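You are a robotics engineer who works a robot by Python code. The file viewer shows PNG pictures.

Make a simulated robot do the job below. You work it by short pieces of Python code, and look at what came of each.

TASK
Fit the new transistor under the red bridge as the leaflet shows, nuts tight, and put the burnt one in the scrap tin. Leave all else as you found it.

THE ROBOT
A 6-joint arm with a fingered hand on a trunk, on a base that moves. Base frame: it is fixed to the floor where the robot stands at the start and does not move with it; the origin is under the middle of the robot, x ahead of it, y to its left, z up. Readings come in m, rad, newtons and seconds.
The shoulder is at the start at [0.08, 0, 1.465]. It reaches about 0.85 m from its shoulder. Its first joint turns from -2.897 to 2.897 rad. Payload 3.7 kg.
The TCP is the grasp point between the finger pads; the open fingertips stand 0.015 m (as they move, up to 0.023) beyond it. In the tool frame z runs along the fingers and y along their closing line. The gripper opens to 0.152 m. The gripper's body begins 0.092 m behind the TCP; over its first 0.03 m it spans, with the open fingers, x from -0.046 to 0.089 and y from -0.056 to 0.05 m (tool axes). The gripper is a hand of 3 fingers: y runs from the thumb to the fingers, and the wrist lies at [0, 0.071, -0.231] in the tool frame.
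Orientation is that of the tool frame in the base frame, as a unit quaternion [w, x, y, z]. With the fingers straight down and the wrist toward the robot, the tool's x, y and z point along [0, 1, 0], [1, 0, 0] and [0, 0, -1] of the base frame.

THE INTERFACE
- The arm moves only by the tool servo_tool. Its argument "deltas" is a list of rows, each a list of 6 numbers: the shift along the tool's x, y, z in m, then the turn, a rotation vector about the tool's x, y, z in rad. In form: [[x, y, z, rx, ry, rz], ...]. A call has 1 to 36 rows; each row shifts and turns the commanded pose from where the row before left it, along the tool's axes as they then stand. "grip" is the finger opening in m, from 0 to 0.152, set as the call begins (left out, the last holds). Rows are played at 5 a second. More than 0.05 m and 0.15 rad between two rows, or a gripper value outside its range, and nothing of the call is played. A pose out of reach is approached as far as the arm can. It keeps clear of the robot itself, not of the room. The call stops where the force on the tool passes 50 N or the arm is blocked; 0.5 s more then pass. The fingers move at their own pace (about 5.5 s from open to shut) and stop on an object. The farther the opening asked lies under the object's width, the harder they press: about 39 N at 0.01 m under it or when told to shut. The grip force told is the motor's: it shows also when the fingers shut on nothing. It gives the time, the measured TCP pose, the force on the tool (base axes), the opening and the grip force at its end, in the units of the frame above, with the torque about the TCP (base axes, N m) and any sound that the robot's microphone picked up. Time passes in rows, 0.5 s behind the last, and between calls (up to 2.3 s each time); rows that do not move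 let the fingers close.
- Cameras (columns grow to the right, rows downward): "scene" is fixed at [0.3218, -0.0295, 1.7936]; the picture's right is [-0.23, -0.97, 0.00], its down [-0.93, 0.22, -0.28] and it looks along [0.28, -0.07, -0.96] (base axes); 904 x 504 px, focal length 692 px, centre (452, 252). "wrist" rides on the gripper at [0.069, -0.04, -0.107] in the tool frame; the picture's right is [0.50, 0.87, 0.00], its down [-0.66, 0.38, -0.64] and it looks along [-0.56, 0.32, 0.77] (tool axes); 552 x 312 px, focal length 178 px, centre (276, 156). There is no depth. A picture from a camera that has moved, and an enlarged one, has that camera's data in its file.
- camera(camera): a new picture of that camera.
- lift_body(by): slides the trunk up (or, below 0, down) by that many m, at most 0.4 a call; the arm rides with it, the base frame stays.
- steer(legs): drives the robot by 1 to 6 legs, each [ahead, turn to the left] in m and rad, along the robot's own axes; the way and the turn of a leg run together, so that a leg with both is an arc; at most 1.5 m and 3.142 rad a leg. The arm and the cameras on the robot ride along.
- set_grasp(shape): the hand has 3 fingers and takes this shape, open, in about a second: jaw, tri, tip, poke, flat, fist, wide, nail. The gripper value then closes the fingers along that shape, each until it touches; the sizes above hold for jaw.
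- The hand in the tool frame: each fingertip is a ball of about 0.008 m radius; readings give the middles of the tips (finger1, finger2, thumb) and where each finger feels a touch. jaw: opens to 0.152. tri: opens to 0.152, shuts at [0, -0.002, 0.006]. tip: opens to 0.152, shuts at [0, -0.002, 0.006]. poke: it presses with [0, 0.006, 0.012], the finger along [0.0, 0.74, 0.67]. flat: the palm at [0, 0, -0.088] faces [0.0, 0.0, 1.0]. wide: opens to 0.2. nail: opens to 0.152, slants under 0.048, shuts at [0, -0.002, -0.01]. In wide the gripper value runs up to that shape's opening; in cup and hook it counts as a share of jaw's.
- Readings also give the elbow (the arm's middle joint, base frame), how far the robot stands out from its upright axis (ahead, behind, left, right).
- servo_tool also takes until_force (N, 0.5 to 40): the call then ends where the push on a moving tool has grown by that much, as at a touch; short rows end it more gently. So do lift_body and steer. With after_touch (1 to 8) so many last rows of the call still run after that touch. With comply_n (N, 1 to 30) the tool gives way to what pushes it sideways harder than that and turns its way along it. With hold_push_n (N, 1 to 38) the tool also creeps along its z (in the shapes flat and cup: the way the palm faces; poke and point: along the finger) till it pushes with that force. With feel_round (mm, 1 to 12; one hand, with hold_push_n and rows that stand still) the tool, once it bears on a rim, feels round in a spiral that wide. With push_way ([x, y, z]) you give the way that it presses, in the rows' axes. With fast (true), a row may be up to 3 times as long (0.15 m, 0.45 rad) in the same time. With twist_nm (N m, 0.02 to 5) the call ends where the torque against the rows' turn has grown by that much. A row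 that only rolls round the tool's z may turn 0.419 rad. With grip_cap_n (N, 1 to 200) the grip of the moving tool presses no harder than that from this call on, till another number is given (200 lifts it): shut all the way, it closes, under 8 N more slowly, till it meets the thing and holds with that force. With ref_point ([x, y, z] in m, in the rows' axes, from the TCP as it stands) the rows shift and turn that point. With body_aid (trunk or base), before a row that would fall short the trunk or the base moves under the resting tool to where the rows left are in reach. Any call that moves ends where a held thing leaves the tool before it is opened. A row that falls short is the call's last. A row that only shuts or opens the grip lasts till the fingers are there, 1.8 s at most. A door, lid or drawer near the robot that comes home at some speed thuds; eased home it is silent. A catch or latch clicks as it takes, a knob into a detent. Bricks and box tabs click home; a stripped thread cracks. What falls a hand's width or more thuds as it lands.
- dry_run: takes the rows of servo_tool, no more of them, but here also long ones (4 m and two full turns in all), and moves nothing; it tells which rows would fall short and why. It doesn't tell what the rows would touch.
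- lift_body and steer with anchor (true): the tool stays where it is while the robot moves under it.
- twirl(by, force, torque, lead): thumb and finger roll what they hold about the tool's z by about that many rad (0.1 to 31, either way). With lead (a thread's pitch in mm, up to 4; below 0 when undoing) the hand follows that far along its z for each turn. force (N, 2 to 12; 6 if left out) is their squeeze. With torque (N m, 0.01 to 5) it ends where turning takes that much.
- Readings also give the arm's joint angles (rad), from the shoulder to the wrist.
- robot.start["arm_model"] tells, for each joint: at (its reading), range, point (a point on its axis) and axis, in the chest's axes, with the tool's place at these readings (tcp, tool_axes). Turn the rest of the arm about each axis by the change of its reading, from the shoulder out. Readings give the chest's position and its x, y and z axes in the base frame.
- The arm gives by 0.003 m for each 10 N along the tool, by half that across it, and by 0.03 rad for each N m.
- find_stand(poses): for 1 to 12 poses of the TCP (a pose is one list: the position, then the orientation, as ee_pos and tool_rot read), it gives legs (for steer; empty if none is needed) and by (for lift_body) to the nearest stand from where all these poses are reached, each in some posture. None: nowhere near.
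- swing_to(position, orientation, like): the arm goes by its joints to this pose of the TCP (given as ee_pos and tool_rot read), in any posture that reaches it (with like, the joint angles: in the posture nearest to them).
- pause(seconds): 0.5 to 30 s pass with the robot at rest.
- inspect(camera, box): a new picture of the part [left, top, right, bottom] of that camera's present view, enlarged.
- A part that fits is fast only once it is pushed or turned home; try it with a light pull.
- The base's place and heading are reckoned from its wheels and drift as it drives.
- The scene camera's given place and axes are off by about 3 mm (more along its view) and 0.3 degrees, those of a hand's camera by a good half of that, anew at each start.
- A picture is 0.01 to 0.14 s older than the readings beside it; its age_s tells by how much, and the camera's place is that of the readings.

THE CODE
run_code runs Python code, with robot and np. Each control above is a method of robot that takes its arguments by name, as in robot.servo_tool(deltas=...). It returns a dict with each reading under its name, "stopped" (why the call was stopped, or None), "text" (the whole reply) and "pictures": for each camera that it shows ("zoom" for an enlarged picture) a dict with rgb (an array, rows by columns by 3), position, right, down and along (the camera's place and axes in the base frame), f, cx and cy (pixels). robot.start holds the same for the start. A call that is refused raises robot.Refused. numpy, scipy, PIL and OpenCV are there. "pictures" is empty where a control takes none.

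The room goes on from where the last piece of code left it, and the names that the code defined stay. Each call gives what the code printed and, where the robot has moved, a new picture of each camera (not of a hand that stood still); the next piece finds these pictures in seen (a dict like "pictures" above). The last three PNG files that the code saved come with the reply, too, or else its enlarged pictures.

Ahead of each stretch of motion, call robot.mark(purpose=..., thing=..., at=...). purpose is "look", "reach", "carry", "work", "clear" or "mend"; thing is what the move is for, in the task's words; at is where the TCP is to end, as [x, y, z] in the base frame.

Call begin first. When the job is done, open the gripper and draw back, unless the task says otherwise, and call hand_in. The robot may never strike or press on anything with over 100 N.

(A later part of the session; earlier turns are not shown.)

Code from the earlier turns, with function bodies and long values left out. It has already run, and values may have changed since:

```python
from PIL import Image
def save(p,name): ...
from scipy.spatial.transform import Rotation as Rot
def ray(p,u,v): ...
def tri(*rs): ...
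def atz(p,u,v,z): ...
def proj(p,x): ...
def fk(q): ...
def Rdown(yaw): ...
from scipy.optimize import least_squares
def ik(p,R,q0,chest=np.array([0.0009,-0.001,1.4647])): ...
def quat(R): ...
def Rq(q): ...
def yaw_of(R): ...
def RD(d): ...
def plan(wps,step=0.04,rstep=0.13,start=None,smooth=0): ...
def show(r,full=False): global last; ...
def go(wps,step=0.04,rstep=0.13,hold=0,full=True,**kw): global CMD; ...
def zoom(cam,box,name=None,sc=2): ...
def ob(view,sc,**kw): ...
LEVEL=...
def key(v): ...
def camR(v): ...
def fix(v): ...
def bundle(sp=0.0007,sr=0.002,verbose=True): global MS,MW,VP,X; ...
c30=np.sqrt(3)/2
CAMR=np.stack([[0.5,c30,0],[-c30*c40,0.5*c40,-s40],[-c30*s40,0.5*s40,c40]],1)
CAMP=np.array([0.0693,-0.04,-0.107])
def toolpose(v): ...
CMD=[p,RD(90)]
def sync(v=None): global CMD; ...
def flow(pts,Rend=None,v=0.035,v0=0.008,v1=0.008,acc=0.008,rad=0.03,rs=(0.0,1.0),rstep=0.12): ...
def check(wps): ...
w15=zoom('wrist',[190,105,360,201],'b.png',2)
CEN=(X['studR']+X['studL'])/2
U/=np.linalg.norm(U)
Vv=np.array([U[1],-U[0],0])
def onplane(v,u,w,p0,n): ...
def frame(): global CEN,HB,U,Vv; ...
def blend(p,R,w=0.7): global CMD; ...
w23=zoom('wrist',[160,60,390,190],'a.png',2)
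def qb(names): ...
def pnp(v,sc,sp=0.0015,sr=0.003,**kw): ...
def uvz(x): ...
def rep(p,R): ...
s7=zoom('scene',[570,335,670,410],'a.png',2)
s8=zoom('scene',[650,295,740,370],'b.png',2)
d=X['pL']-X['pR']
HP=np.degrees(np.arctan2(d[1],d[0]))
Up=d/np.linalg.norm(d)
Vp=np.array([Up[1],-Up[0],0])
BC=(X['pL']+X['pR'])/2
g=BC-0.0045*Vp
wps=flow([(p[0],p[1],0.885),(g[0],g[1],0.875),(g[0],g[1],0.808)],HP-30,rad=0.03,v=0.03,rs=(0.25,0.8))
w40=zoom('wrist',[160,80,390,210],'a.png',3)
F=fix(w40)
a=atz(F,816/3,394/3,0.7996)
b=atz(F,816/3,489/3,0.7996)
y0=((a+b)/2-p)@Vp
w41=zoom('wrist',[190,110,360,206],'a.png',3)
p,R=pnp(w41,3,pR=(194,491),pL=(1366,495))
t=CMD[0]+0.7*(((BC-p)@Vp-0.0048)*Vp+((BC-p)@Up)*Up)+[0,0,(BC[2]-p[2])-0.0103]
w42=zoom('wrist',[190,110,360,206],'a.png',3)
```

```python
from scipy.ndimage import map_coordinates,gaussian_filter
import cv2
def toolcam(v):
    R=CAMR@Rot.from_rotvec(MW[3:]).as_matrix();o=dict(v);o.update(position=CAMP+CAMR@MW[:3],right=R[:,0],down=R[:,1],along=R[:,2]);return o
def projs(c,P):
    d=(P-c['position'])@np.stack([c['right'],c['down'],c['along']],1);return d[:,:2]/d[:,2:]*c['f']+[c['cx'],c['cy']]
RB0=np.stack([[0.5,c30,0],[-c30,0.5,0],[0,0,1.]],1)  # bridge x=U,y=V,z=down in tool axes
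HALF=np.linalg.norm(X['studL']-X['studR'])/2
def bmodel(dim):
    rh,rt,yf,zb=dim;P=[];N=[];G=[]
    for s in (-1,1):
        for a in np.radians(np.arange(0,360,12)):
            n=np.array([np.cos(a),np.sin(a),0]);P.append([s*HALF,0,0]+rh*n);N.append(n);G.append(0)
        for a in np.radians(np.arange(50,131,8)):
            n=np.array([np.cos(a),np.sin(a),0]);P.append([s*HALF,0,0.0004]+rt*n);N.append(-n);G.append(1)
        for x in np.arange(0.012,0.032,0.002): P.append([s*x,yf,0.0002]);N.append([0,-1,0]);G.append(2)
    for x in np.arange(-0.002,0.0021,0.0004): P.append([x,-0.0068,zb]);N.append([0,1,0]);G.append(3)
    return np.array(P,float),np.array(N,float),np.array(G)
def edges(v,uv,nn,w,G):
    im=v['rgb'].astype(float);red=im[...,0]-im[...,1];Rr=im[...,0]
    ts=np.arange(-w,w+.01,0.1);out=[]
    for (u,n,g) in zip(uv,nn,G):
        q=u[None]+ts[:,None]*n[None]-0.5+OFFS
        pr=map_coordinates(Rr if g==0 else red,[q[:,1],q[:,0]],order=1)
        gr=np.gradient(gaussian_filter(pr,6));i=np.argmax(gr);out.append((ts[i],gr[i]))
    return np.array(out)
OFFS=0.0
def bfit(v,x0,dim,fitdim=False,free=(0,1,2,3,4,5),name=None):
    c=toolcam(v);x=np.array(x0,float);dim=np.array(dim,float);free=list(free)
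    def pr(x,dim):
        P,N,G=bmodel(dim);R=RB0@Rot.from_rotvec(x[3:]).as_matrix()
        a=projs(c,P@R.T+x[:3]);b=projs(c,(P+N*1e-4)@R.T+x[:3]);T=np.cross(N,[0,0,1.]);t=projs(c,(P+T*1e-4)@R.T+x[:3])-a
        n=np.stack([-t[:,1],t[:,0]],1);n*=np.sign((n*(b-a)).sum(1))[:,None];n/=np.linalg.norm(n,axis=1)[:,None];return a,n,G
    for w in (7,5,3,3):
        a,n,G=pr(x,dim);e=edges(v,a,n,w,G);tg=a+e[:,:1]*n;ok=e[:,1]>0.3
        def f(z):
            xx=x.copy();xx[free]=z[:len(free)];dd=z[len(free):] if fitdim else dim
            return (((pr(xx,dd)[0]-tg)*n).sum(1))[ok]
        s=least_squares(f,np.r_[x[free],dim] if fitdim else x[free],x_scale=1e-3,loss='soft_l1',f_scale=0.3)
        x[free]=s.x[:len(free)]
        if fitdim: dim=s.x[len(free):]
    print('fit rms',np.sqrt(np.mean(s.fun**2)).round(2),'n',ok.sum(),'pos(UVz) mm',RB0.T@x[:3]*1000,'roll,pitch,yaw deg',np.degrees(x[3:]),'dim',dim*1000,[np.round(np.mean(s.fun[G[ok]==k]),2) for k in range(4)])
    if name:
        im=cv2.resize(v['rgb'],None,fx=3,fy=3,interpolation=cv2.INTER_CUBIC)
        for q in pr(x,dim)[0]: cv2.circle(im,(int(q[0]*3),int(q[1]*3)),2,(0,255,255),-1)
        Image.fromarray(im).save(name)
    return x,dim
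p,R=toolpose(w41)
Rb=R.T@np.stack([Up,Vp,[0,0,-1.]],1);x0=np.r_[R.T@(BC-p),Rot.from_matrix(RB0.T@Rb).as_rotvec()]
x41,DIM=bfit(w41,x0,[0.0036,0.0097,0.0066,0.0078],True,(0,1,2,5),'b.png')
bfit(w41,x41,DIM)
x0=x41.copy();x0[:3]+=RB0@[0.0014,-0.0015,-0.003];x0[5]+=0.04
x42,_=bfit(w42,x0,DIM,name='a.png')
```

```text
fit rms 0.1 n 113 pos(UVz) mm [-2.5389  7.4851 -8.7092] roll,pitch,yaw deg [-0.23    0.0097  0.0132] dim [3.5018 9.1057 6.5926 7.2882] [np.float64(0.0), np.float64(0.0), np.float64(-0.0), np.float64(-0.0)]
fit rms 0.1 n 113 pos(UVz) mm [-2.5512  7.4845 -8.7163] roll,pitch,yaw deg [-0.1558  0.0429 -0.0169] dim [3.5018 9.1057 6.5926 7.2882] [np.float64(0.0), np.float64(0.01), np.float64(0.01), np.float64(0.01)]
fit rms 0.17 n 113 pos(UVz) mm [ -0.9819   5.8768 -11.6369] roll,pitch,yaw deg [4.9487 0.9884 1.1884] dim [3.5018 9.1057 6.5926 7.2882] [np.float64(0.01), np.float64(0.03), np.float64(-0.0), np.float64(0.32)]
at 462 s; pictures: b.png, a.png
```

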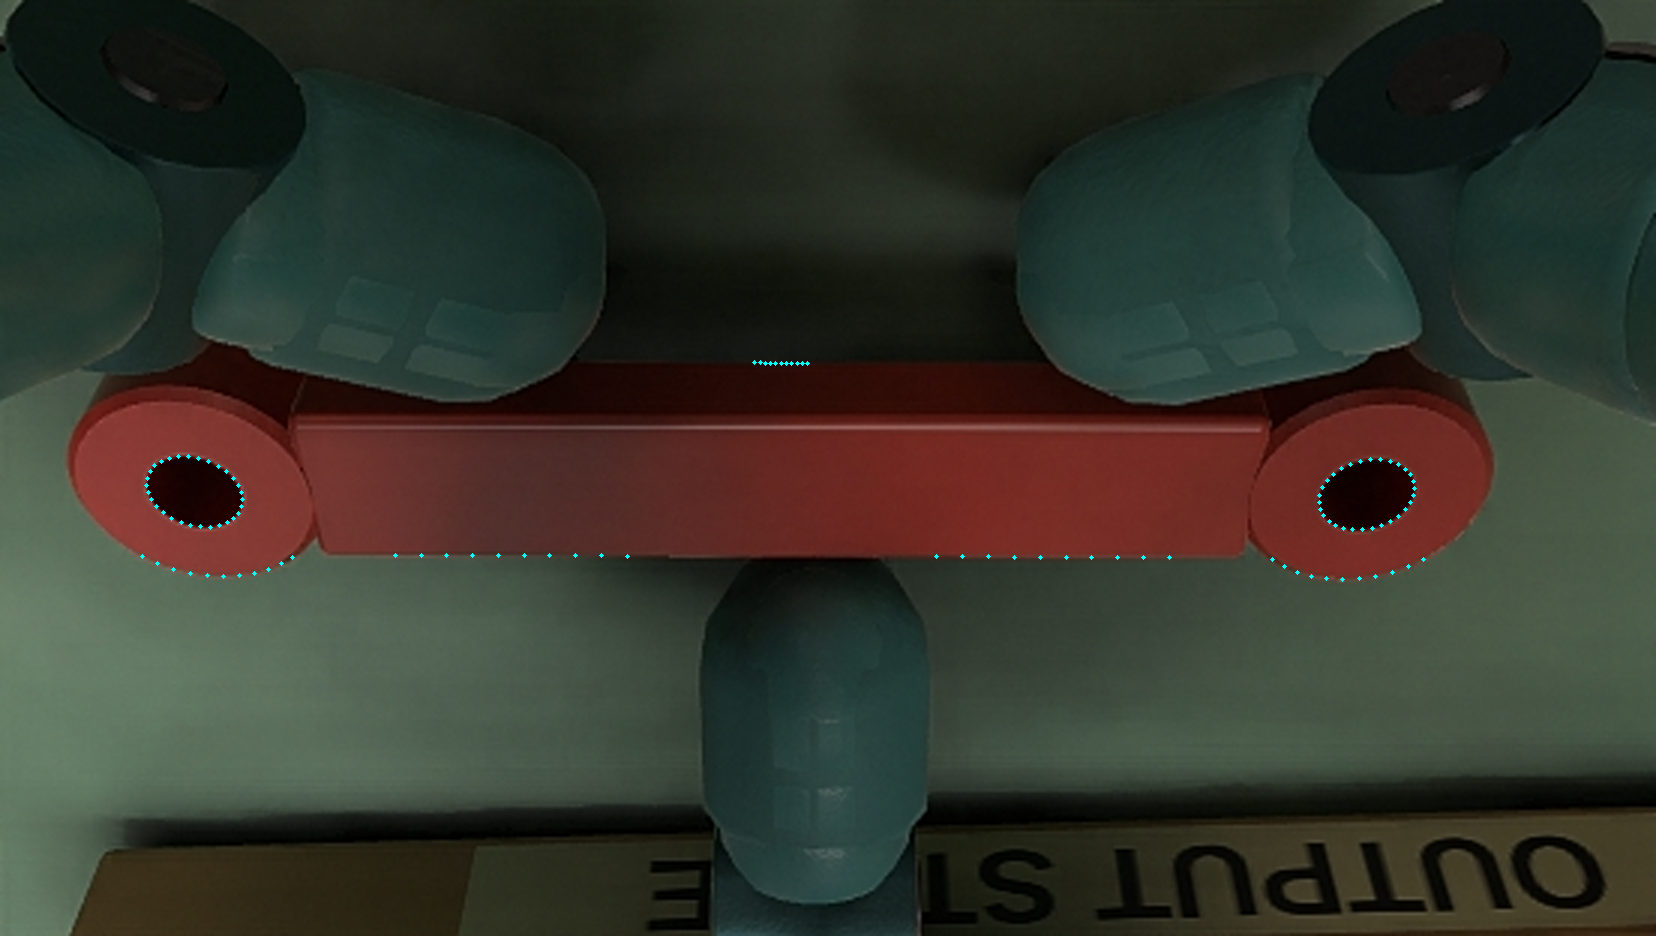

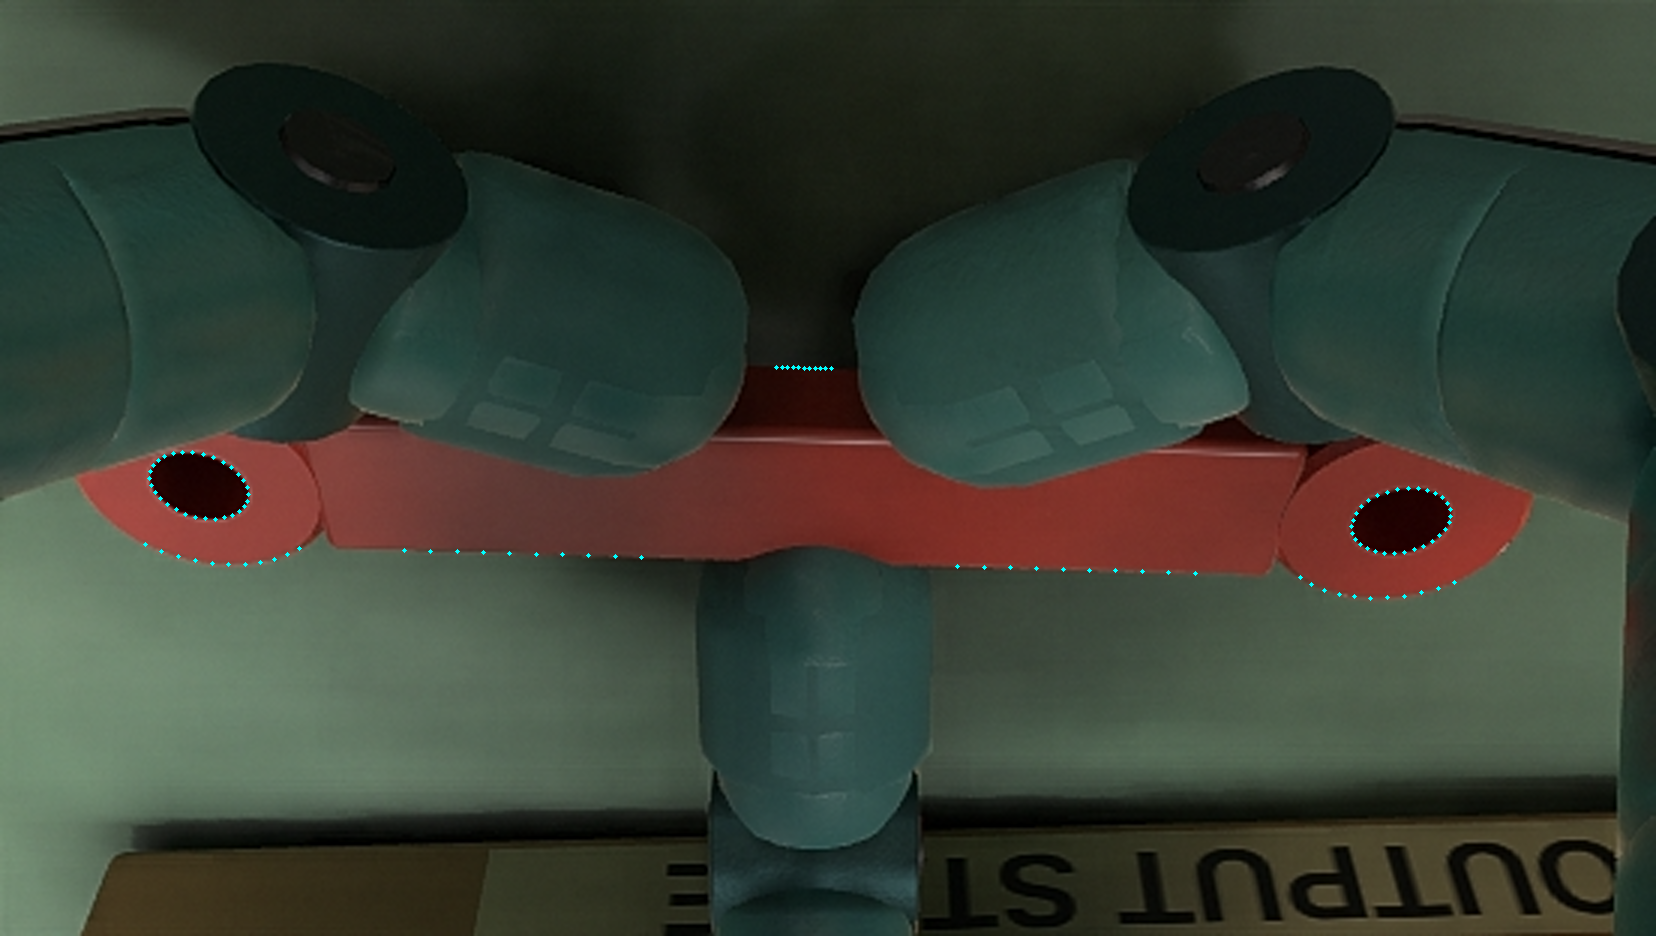

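```python
RBW=np.stack([U,Vv,[0,0,-1.]],1)
def btarget(x,ztop):
    R=RBW@(RB0@Rot.from_rotvec(x[3:]).as_matrix()).T
    return np.array([CEN[0],CEN[1],ztop])-R@x[:3],R
ZS=X['studR'][2];HBR=X['holeR'][2]-X['dot'][2];print(ZS,HBR)
g,Rg=btarget(x42,ZS+HBR+0.006);print(g,yaw_of(Rg),Rg[:,2])
CMD[0]+=[-0.0015,0.0005,0]
p=CMD[0].copy()
wps=flow([(p[0],p[1],0.89),(g[0],g[1],0.895),g],Rg,rad=0.035,v=0.025,v0=0.005,v1=0.005,acc=0.005,rs=(0.1,0.85))
assert check(wps)
robot.mark(purpose='carry',thing='red bridge',at=[g[0],g[1],0.84])
r=go(wps,hold=1)
w43=zoom('wrist',[160,60,390,190],'a.png',3)
w43b=zoom('wrist',[190,110,360,206])
x43,_=bfit(w43b,x42,DIM,name='b.png')
```

```text
0.86392546006497 0.017863598877166487
[ 0.4942 -0.2303  0.8757] 76.53881690480742 [ 0.0877  0.007  -0.9961]
rows 15 worst 0.0 qmin [ 0.3799  0.2691  0.      1.496  -0.6648 -1.7879 -2.1323] qmax [ 0.637   0.4827  0.      1.776  -0.6379 -1.5198 -1.8753]
t: 465.6
ee_pos: [0.4918, -0.2319, 0.8741]
tool_rot: [0.041, 0.12, 0.992, 0.008]
wrist_force: [-0.2, 0.5, -0.3]
ft_torque: [0.01, 0.04, -0.02]
width: 0.0167
finger_force: 9.3
shape: nail
fingertips: [[0.0115, 0.0062, -0.0114], [-0.0166, 0.0079, -0.0099], [-0.0003, -0.0139, -0.0119]]
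touch: [[0.006, 0.009, -0.0104], [-0.0119, 0.0068, -0.0102], [-0.0057, -0.0111, -0.0109]]
joint angles: [0.38, 0.473, 0.0, 1.494, -0.663, -1.733, -1.874]
elbow: [0.254, -0.0699, 1.0395]
joints allow a turn about the tool's z of: [0.524, -1.047]
trunk travel left (down, up): [-0.686, 0.154]
robot x, y, heading: [0.0006, -0.003, -0.0]
stands out: [0.563, 0.268, 0.304, 0.305]
chest position: [0.0004, 0.0004, 1.3255]
chest axes: [[1.0, 0.0, -0.0001], [0.0, 1.0, 0.0001], [0.0001, -0.0001, 1.0]]
>> t 465.6 pos [ 0.4918 -0.2319  0.8741] yaw 76.26 z [ 0.0832  0.006  -0.9965] cmd-meas mm [2.3521 1.5784 1.5736] F [-0.2, 0.5, -0.3] w 0.0167 ff 9.3 stop None
fit rms 0.17 n 113 pos(UVz) mm [ -0.98     6.0602 -11.5811] roll,pitch,yaw deg [5.8167 1.3647 1.2059] dim [3.5018 9.1057 6.5926 7.2882] [np.float64(-0.03), np.float64(0.1), np.float64(-0.15), np.float64(-0.24)]
at 466 s; pictures: scene, wrist, a.png, b.png
```

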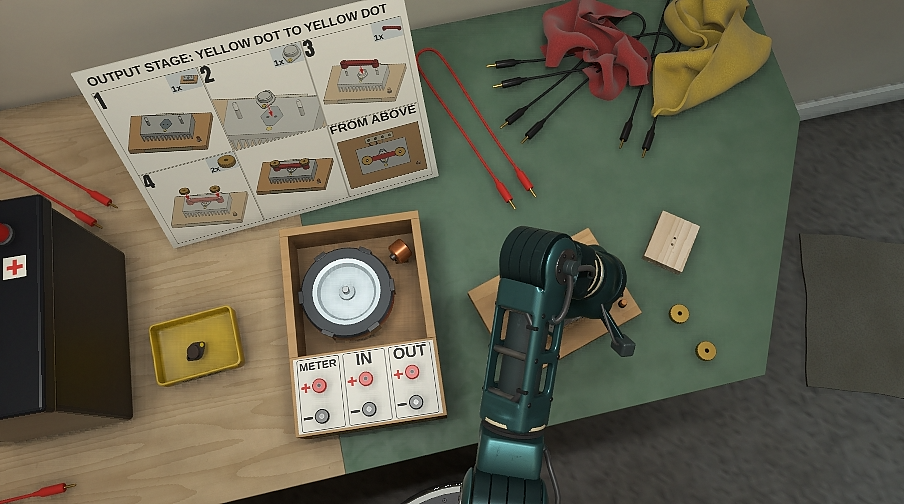

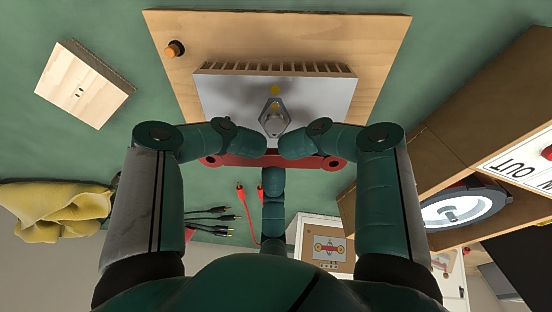

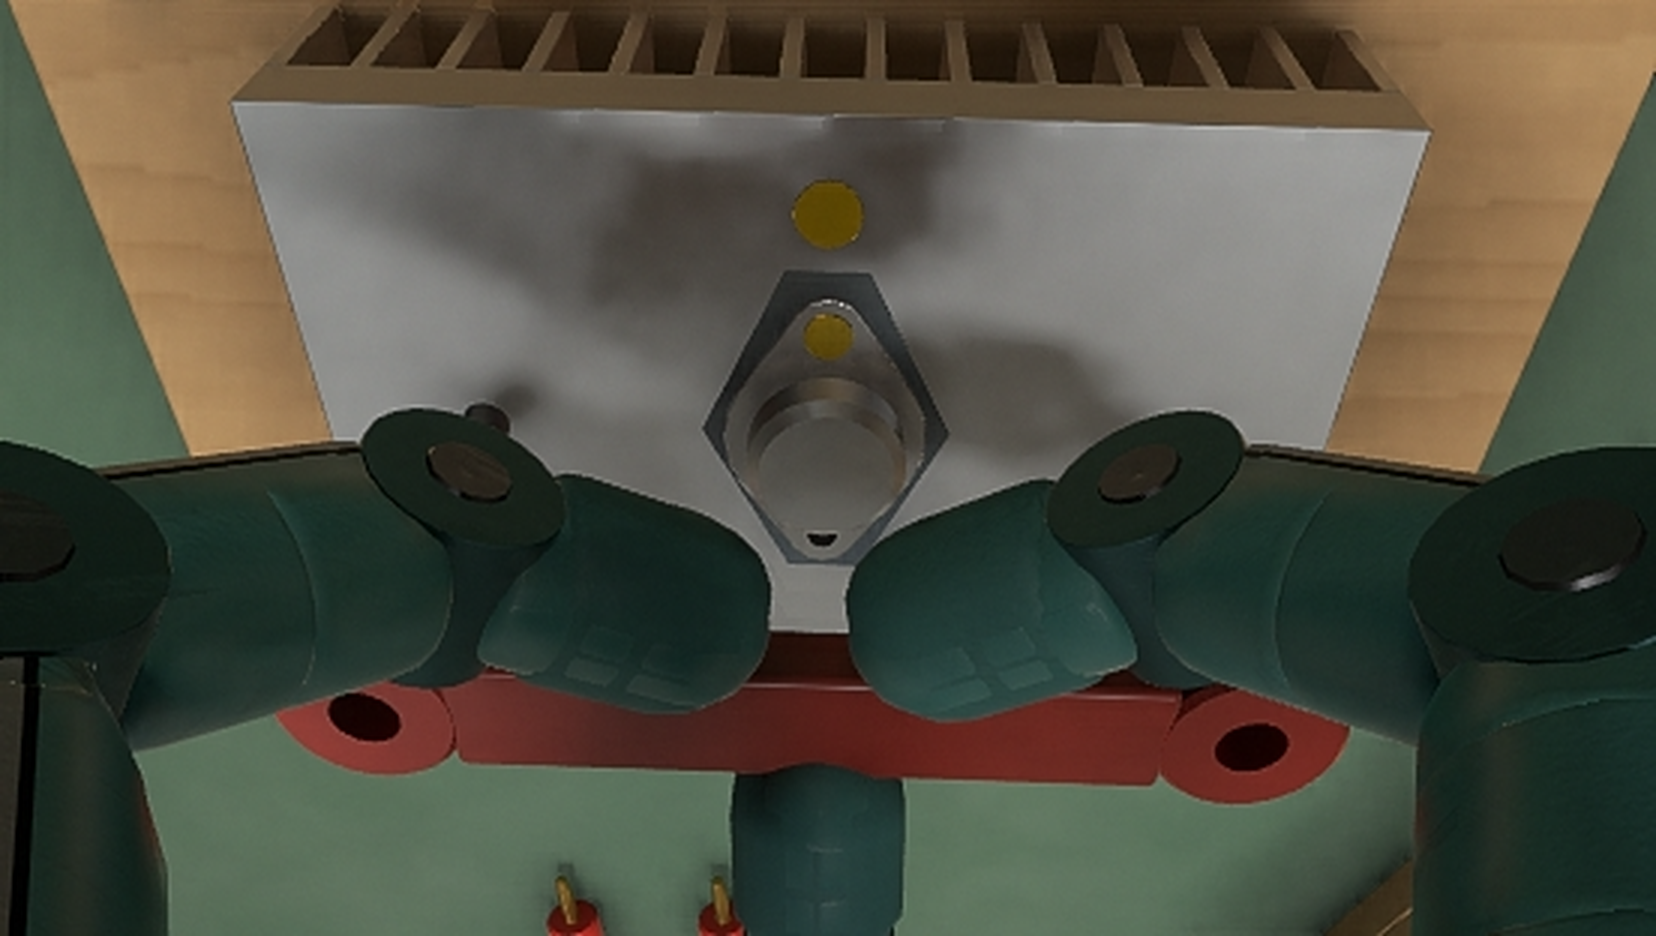

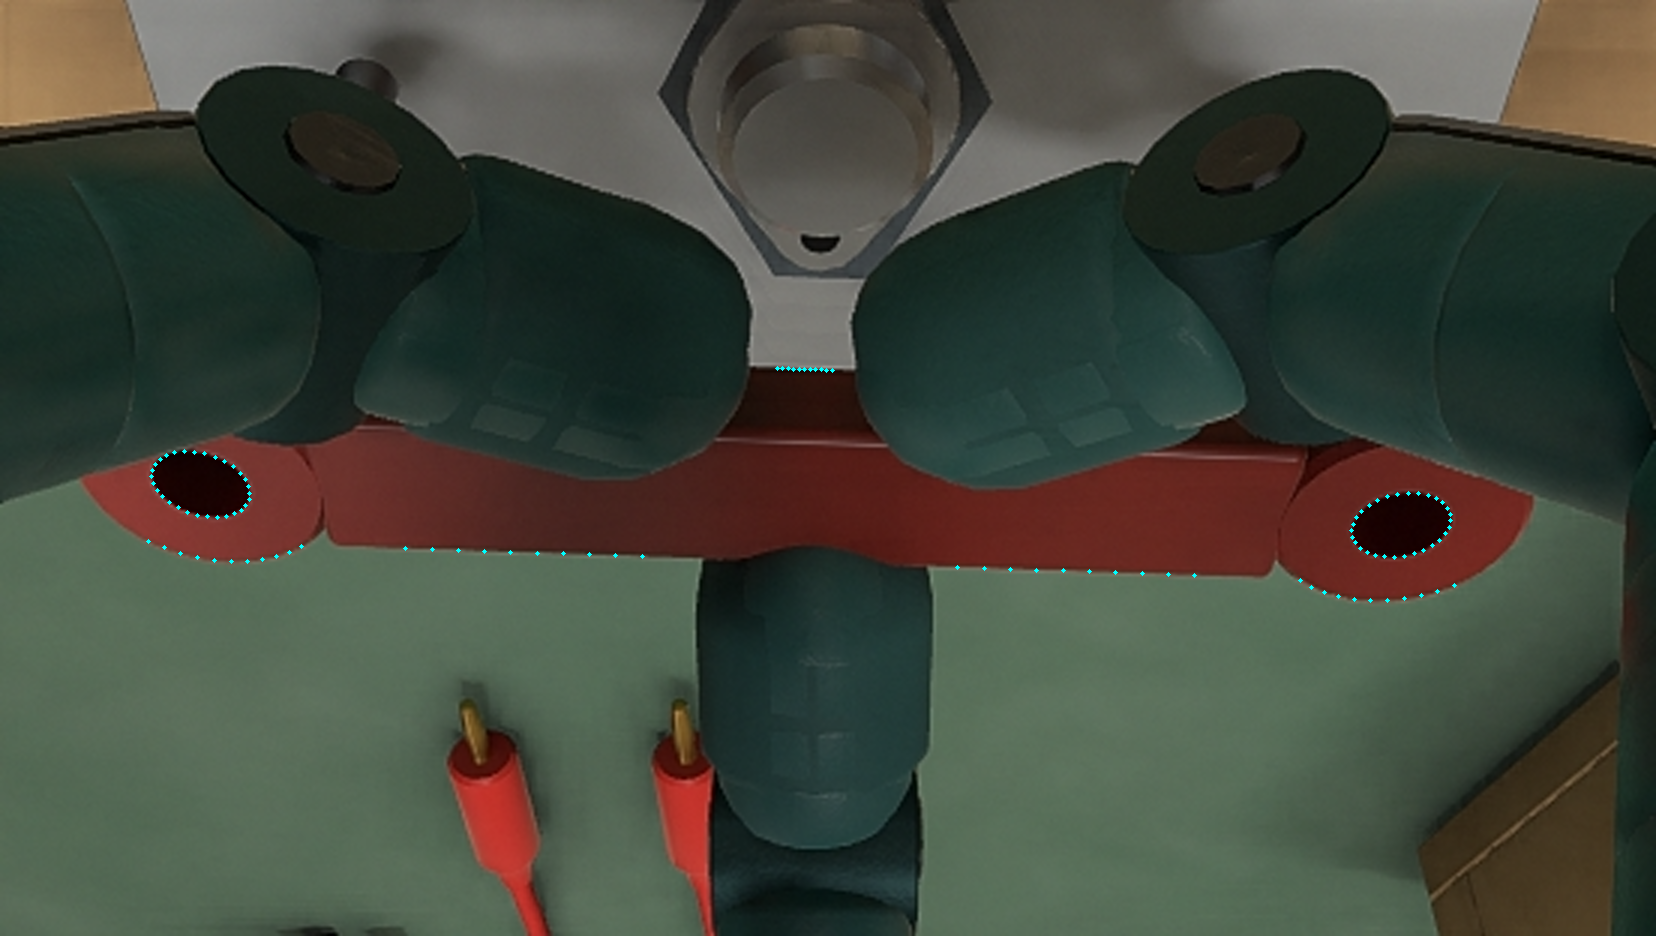

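```python
p,R=pnp(w43,3,dot=(828,214),m3=(786,270),m4=(871,272),cFR=(231,101),cFL=(1433,131),mR=(703,429),mL=(949,434),m2=(789,562))
def brep(p,R,x):
    Rb=R@RB0@Rot.from_rotvec(x[3:]).as_matrix();o=p+R@x[:3]
    out=[]
    for s in (-1,1):
        b=uvz(o+Rb@[s*HALF,0,HBR])-[s*HALF*1000,0,(ZS-X['dot'][2])*1000];t=uvz(o+Rb@[s*HALF,0,0])-[s*HALF*1000,0,0];print('RL'[s>0],'bottom vs stud tip',b.round(2),'top',t.round(2));out.append(b)
    print('rot err deg',np.degrees(Rot.from_matrix(RBW.T@Rb).as_rotvec()))
brep(p,R,x43)
g,Rg=btarget(x43,ZS+HBR+0.002)
dR=Rg@R.T
print(g-p,np.degrees(Rot.from_matrix(dR).as_rotvec()))
r=go([(CMD[0]+(g-p),dR@CMD[1],0.0015)],full=False,until_force=3)
w44=zoom('wrist',[160,60,390,190],'a.png',3)
w44b=zoom('wrist',[190,110,360,206])
x44,_=bfit(w44b,x43,DIM)
```

```text
pnp rms px 0.22 tool [ 0.4936 -0.2309  0.8752] yaw 76.33 z [ 0.0868  0.0065 -0.9962] CMD [ 0.4942 -0.2303  0.8757]
R bottom vs stud tip [-0.32 -0.97  5.21] top [-0.43 -0.68 53.84]
L bottom vs stud tip [-0.32 -0.63  5.77] top [-0.44 -0.35 54.4 ]
rot err deg [0.9238 0.3682 0.2159]
[ 0.0006  0.0005 -0.0036] [-0.1117 -0.9882  0.2159]
>> t 466.5 pos [ 0.4935 -0.2318  0.871 ] yaw 76.50 z [ 0.0949  0.0028 -0.9955] cmd-meas mm [1.2442 1.9915 1.1059] F [-0.2, 0.3, -0.8] w 0.0167 ff 9.9 stop None
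fit rms 0.18 n 113 pos(UVz) mm [ -0.9754   6.0607 -11.5821] roll,pitch,yaw deg [5.8144 1.3525 1.2206] dim [3.5018 9.1057 6.5926 7.2882] [np.float64(-0.02), np.float64(0.09), np.float64(-0.15), np.float64(-0.33)]
at 467 s; pictures: scene, wrist, a.png
```

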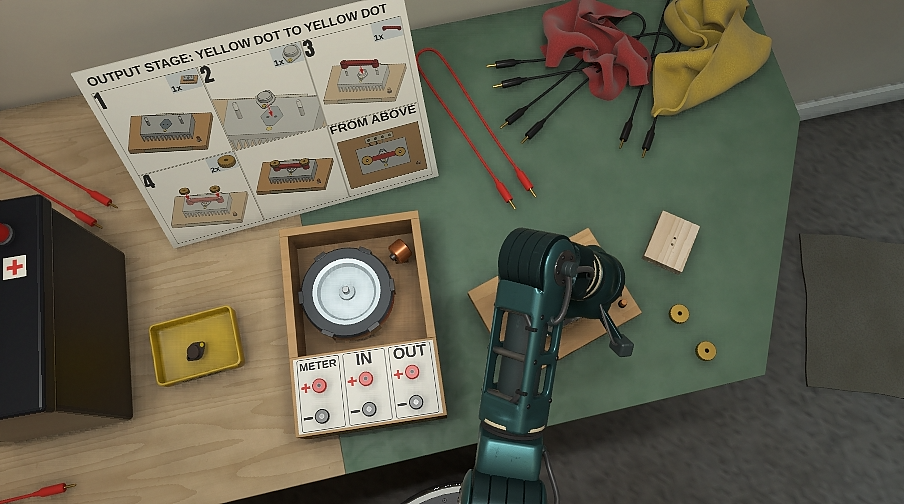

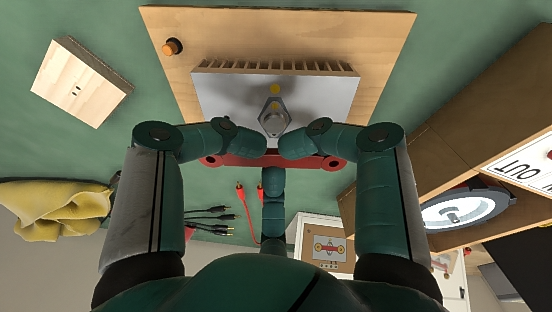

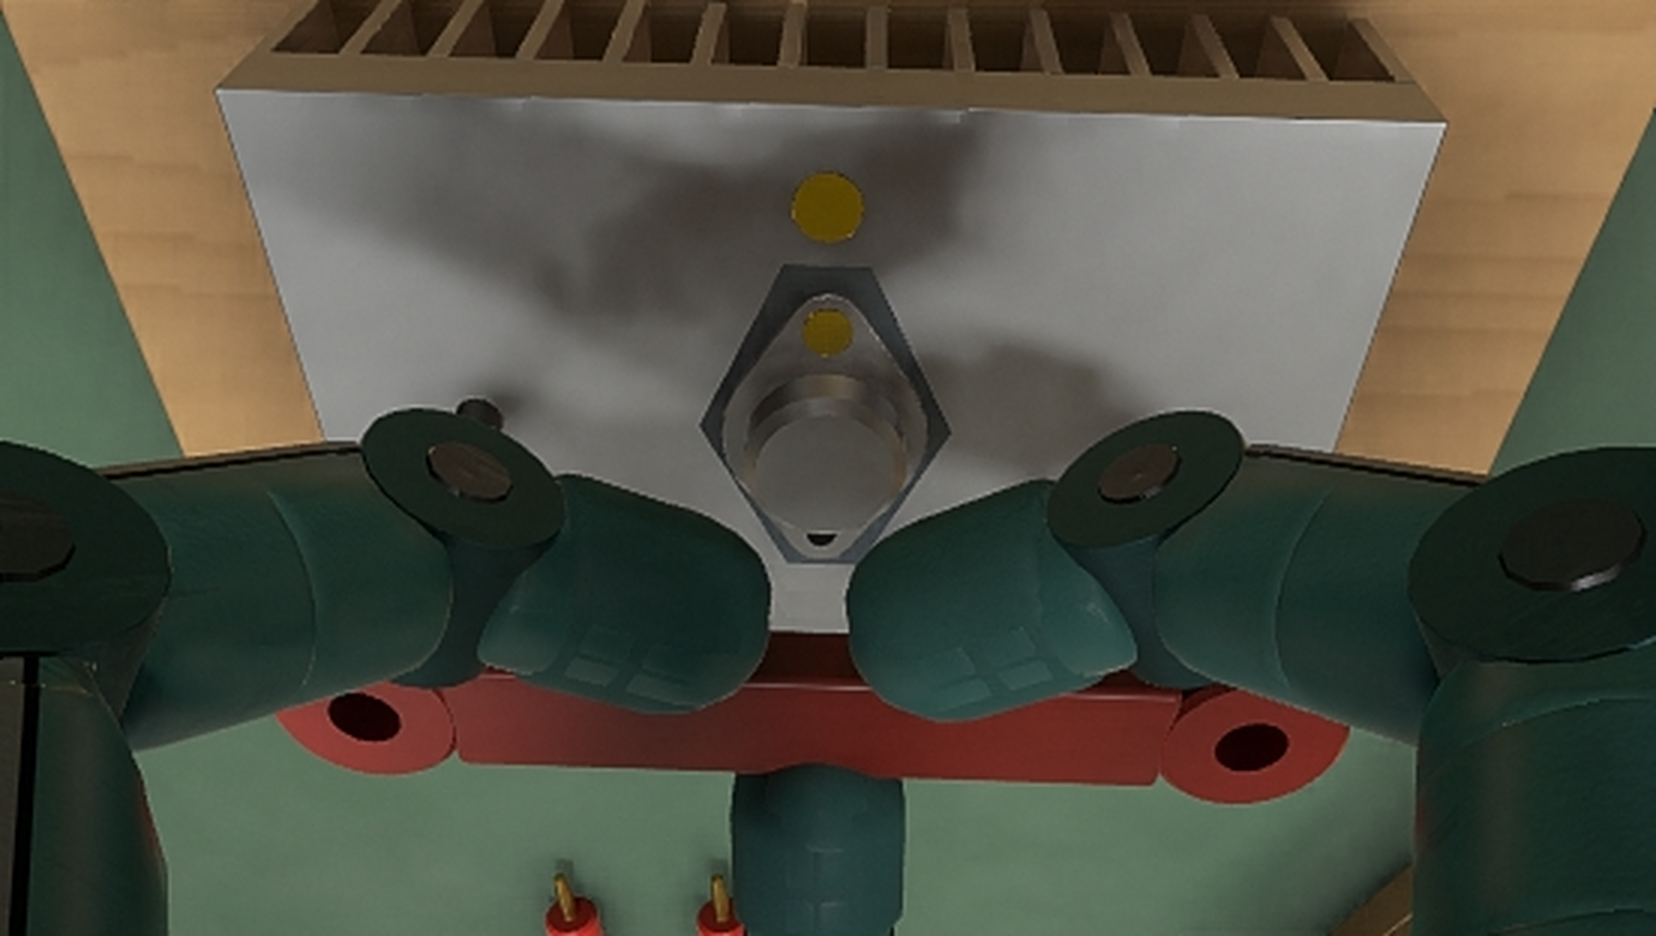

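```python
p,R=pnp(w44,3,dot=(827.5,207),m3=(783,264),m4=(871,267),cFR=(215,89),cFL=(1448,123),mR=(699,425),mL=(952,432),m2=(788,562))
brep(p,R,x44)
g,Rg=btarget(x44,ZS+HBR+0.002);e=g-p;e[2]=0;print(e)
assert np.linalg.norm(e)<0.0007
robot.mark(purpose='carry',thing='red bridge',at=[g[0],g[1],0.84])
r=go([(CMD[0]+0.5*e+[0,0,-0.001],None,0.002),(CMD[0]+0.5*e+[0,0,-0.009],None,0.0012)],until_force=3)
w45b=zoom('wrist',[190,110,360,206])
x45,_=bfit(w45b,x44,DIM,name='b.png')
```

```text
pnp rms px 0.14 tool [ 0.4952 -0.2301  0.8726] yaw 76.36 z [ 0.0959  0.003  -0.9954] CMD [ 0.4947 -0.2298  0.8721]
R bottom vs stud tip [-0.04  0.85  2.88] top [-0.04  1.   51.51]
L bottom vs stud tip [-0.04  1.19  2.92] top [-0.04  1.34 51.55]
rot err deg [0.4665 0.0275 0.2187]
[-0.001  -0.0003  0.    ]
Traceback (most recent call last):
  File "code58", line 5, in <module>
    assert np.linalg.norm(e)<0.0007
           ^^^^^^^^^^^^^^^^^^^^^^^^
AssertionError
at 467 s; pictures: none, as the robot has not moved
```

```python
robot.mark(purpose='carry',thing='red bridge',at=[g[0],g[1],0.84])
r=go([(CMD[0]+0.8*e+[0,0,-0.0005],None,0.002),(CMD[0]+0.8*e+[0,0,-0.010],None,0.0012)],until_force=3)
w45=zoom('wrist',[160,60,390,190],'a.png',3)
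w45b=zoom('wrist',[190,110,360,206])
x45,_=bfit(w45b,x44,DIM,name='b.png')
```

```text
t: 468.8
ee_pos: [0.4934, -0.2316, 0.8611]
tool_rot: [0.05, 0.119, 0.992, 0.007]
wrist_force: [-0.5, 0.1, -1.0]
ft_torque: [-0.01, 0.0, 0.04]
width: 0.0167
finger_force: 9.6
shape: nail
fingertips: [[0.0115, 0.0062, -0.0114], [-0.0166, 0.0079, -0.0099], [-0.0003, -0.0139, -0.0119]]
touch: [[0.0045, 0.0092, -0.0097], [-0.0121, 0.007, -0.0115], [-0.0053, -0.0111, -0.0101]]
joint angles: [0.379, 0.454, 0.0, 1.475, -0.656, -1.693, -1.838]
elbow: [0.2475, -0.0673, 1.0359]
joints allow a turn about the tool's z of: [0.524, -1.047]
trunk travel left (down, up): [-0.686, 0.154]
robot x, y, heading: [0.0006, -0.003, -0.0]
stands out: [0.564, 0.268, 0.304, 0.304]
chest position: [0.0004, 0.0004, 1.3255]
chest axes: [[1.0, 0.0, -0.0001], [0.0, 1.0, 0.0001], [0.0001, -0.0001, 1.0]]
>> t 468.8 pos [ 0.4934 -0.2316  0.8611] yaw 76.39 z [ 0.1008  0.002  -0.9949] cmd-meas mm [0.5137 1.5811 1.0059] F [-0.5, 0.1, -1.0] w 0.0167 ff 9.6 stop None
fit rms 0.26 n 113 pos(UVz) mm [ -1.1123   6.1778 -11.746 ] roll,pitch,yaw deg [7.2348 2.2087 0.9493] dim [3.5018 9.1057 6.5926 7.2882] [np.float64(0.04), np.float64(0.13), np.float64(-0.14), np.float64(-0.32)]
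at 469 s; pictures: scene, wrist, a.png, b.png
```

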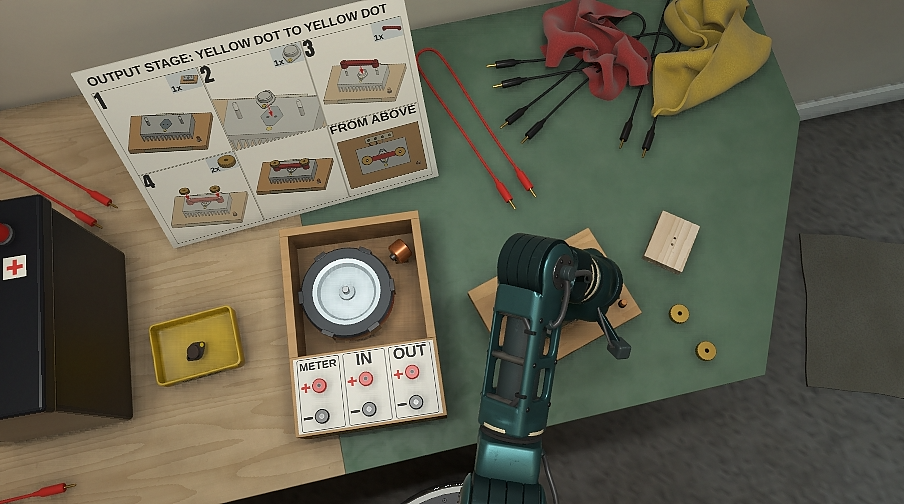

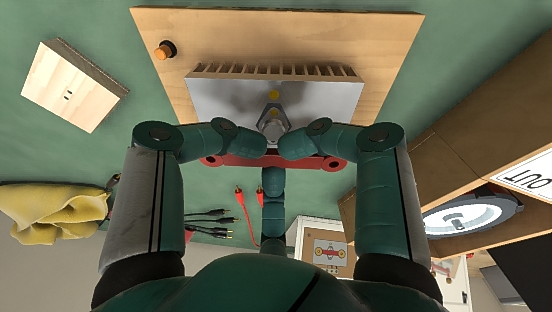

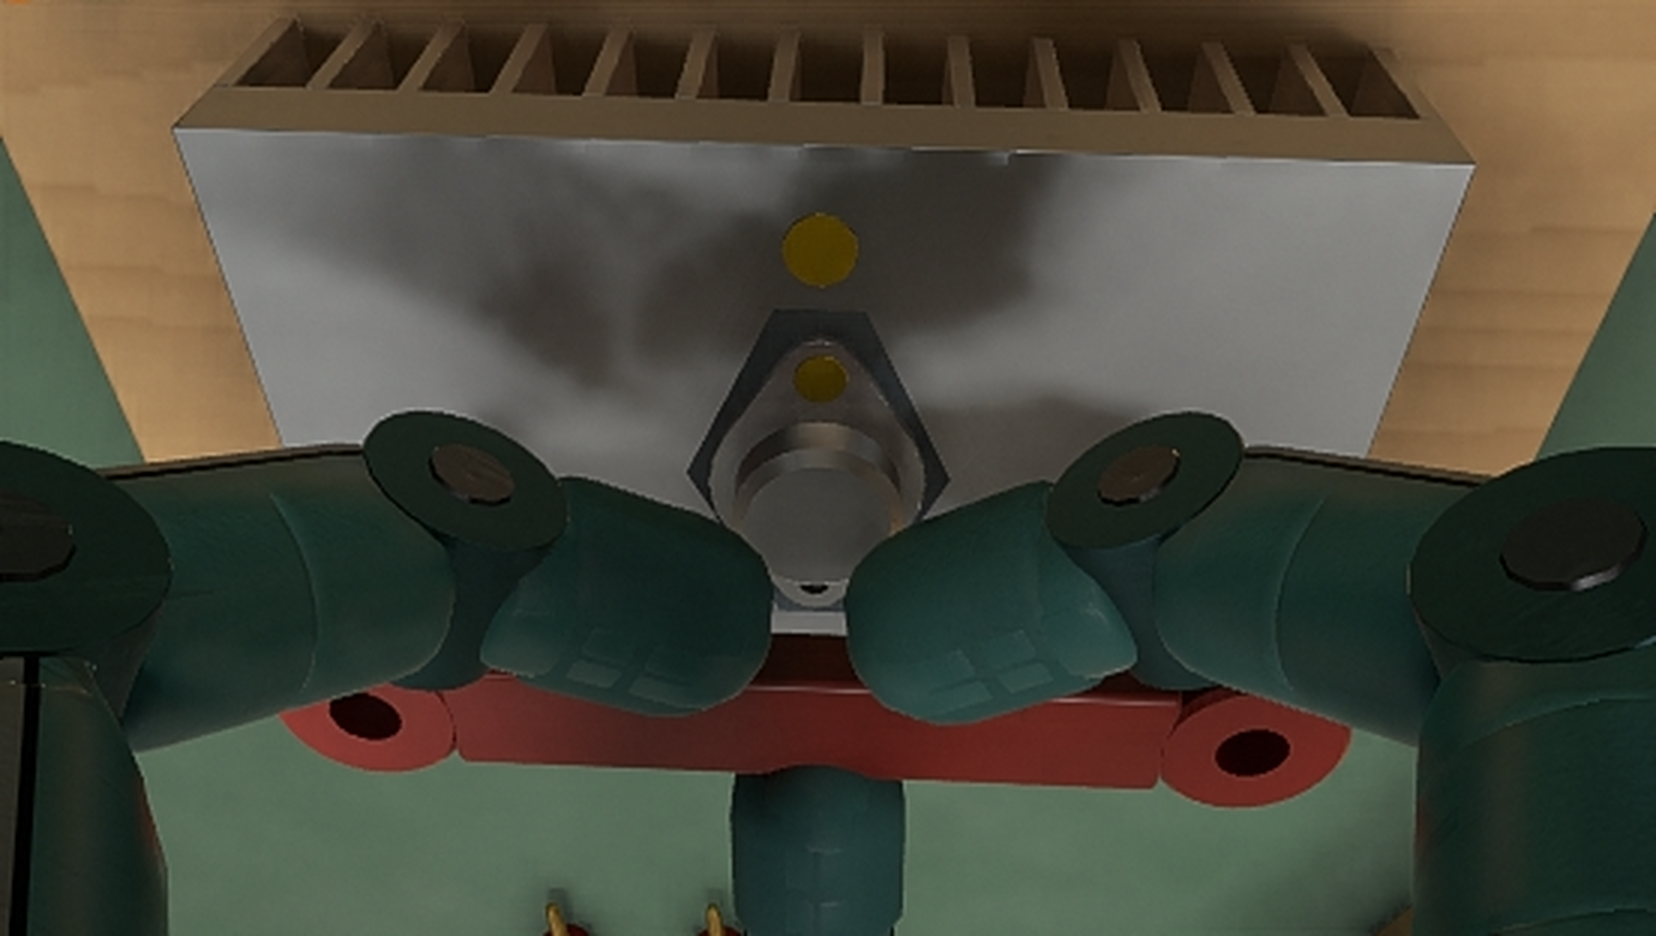

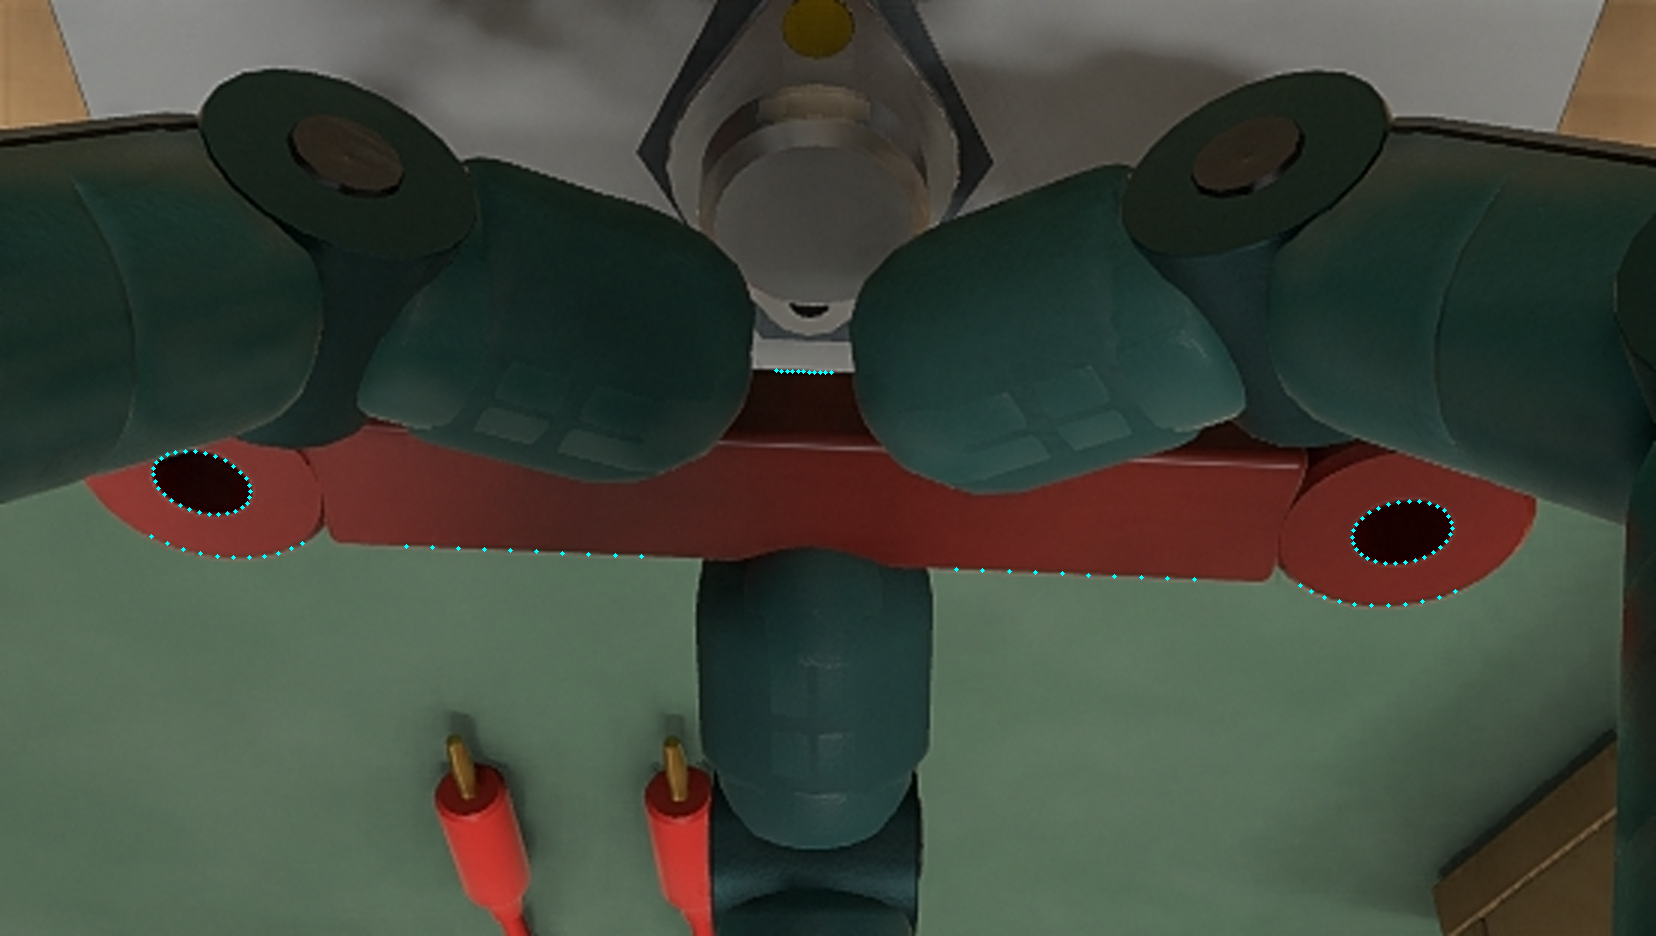

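```python
p,R=pnp(w45,3,dot=(820,250),m3=(775,309),m4=(866,312),cFR=(172,126),cFL=(1477,163),mR=(686,472),mL=(950,481))
brep(p,R,x45)
g,Rg=btarget(x45,X['holeR'][2]);e=g-p;print(e)
exy=np.array([e[0],e[1],0])
r=go([(CMD[0]+0.5*exy+[0,0,-0.008],None,0.003),(CMD[0]+0.5*exy+[0,0,e[2]+0.003],None,0.003),(CMD[0]+0.5*exy+[0,0,e[2]-0.003],None,0.001)],until_force=3.5)
w46=zoom('wrist',[160,60,390,190],'a.png',3)
```

```text
pnp rms px 0.25 tool [ 0.495  -0.2296  0.8622] yaw 76.37 z [ 0.1017  0.0017 -0.9948] CMD [ 0.4939 -0.23    0.8621]
R bottom vs stud tip [ 0.65  0.73 -7.77] top [ 0.43  1.23 40.85]
L bottom vs stud tip [ 0.64  0.63 -6.7 ] top [ 0.42  1.13 41.92]
rot err deg [ 1.5982  0.6976 -0.0788]
[-0.0007 -0.0008 -0.0237]
t: 472.0
ee_pos: [0.494, -0.2299, 0.8373]
tool_rot: [0.05, 0.119, 0.992, 0.007]
wrist_force: [0.4, 0.1, 1.0]
ft_torque: [0.03, 0.0, 0.01]
width: 0.0168
finger_force: 10.2
shape: nail
fingertips: [[0.0115, 0.0062, -0.0114], [-0.0166, 0.0079, -0.0099], [-0.0003, -0.0139, -0.0119]]
touch: [[0.0051, 0.0087, -0.0109], [-0.0118, 0.006, -0.0098], [-0.0051, -0.0104, -0.0101]]
joint angles: [0.38, 0.44, 0.0, 1.41, -0.651, -1.628, -1.791]
elbow: [0.2452, -0.0647, 1.0287]
joints allow a turn about the tool's z of: [0.698, -1.047]
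trunk travel left (down, up): [-0.686, 0.154]
robot x, y, heading: [0.0006, -0.003, -0.0]
stands out: [0.564, 0.268, 0.304, 0.304]
chest position: [0.0002, 0.0005, 1.3254]
chest axes: [[1.0, 0.0, 0.0], [0.0, 1.0, 0.0], [0.0, 0.0, 1.0]]
stopped in row 14: the force on the tool changed by as much as was asked; the commanded pose now lies on the row's line, as far along as the tool got
>> t 472.0 pos [ 0.494  -0.2299  0.8373] yaw 76.39 z [ 0.1008  0.002  -0.9949] cmd-meas mm [-0.4127 -0.5034 -1.862 ] F [0.4, 0.1, 1.0] w 0.0168 ff 10.2 stop stopped in row 14: the force on the tool changed by as much as was asked; the commanded pose now lies on the row's line, as far along as the tool got
at 472 s; pictures: scene, wrist, a.png
```

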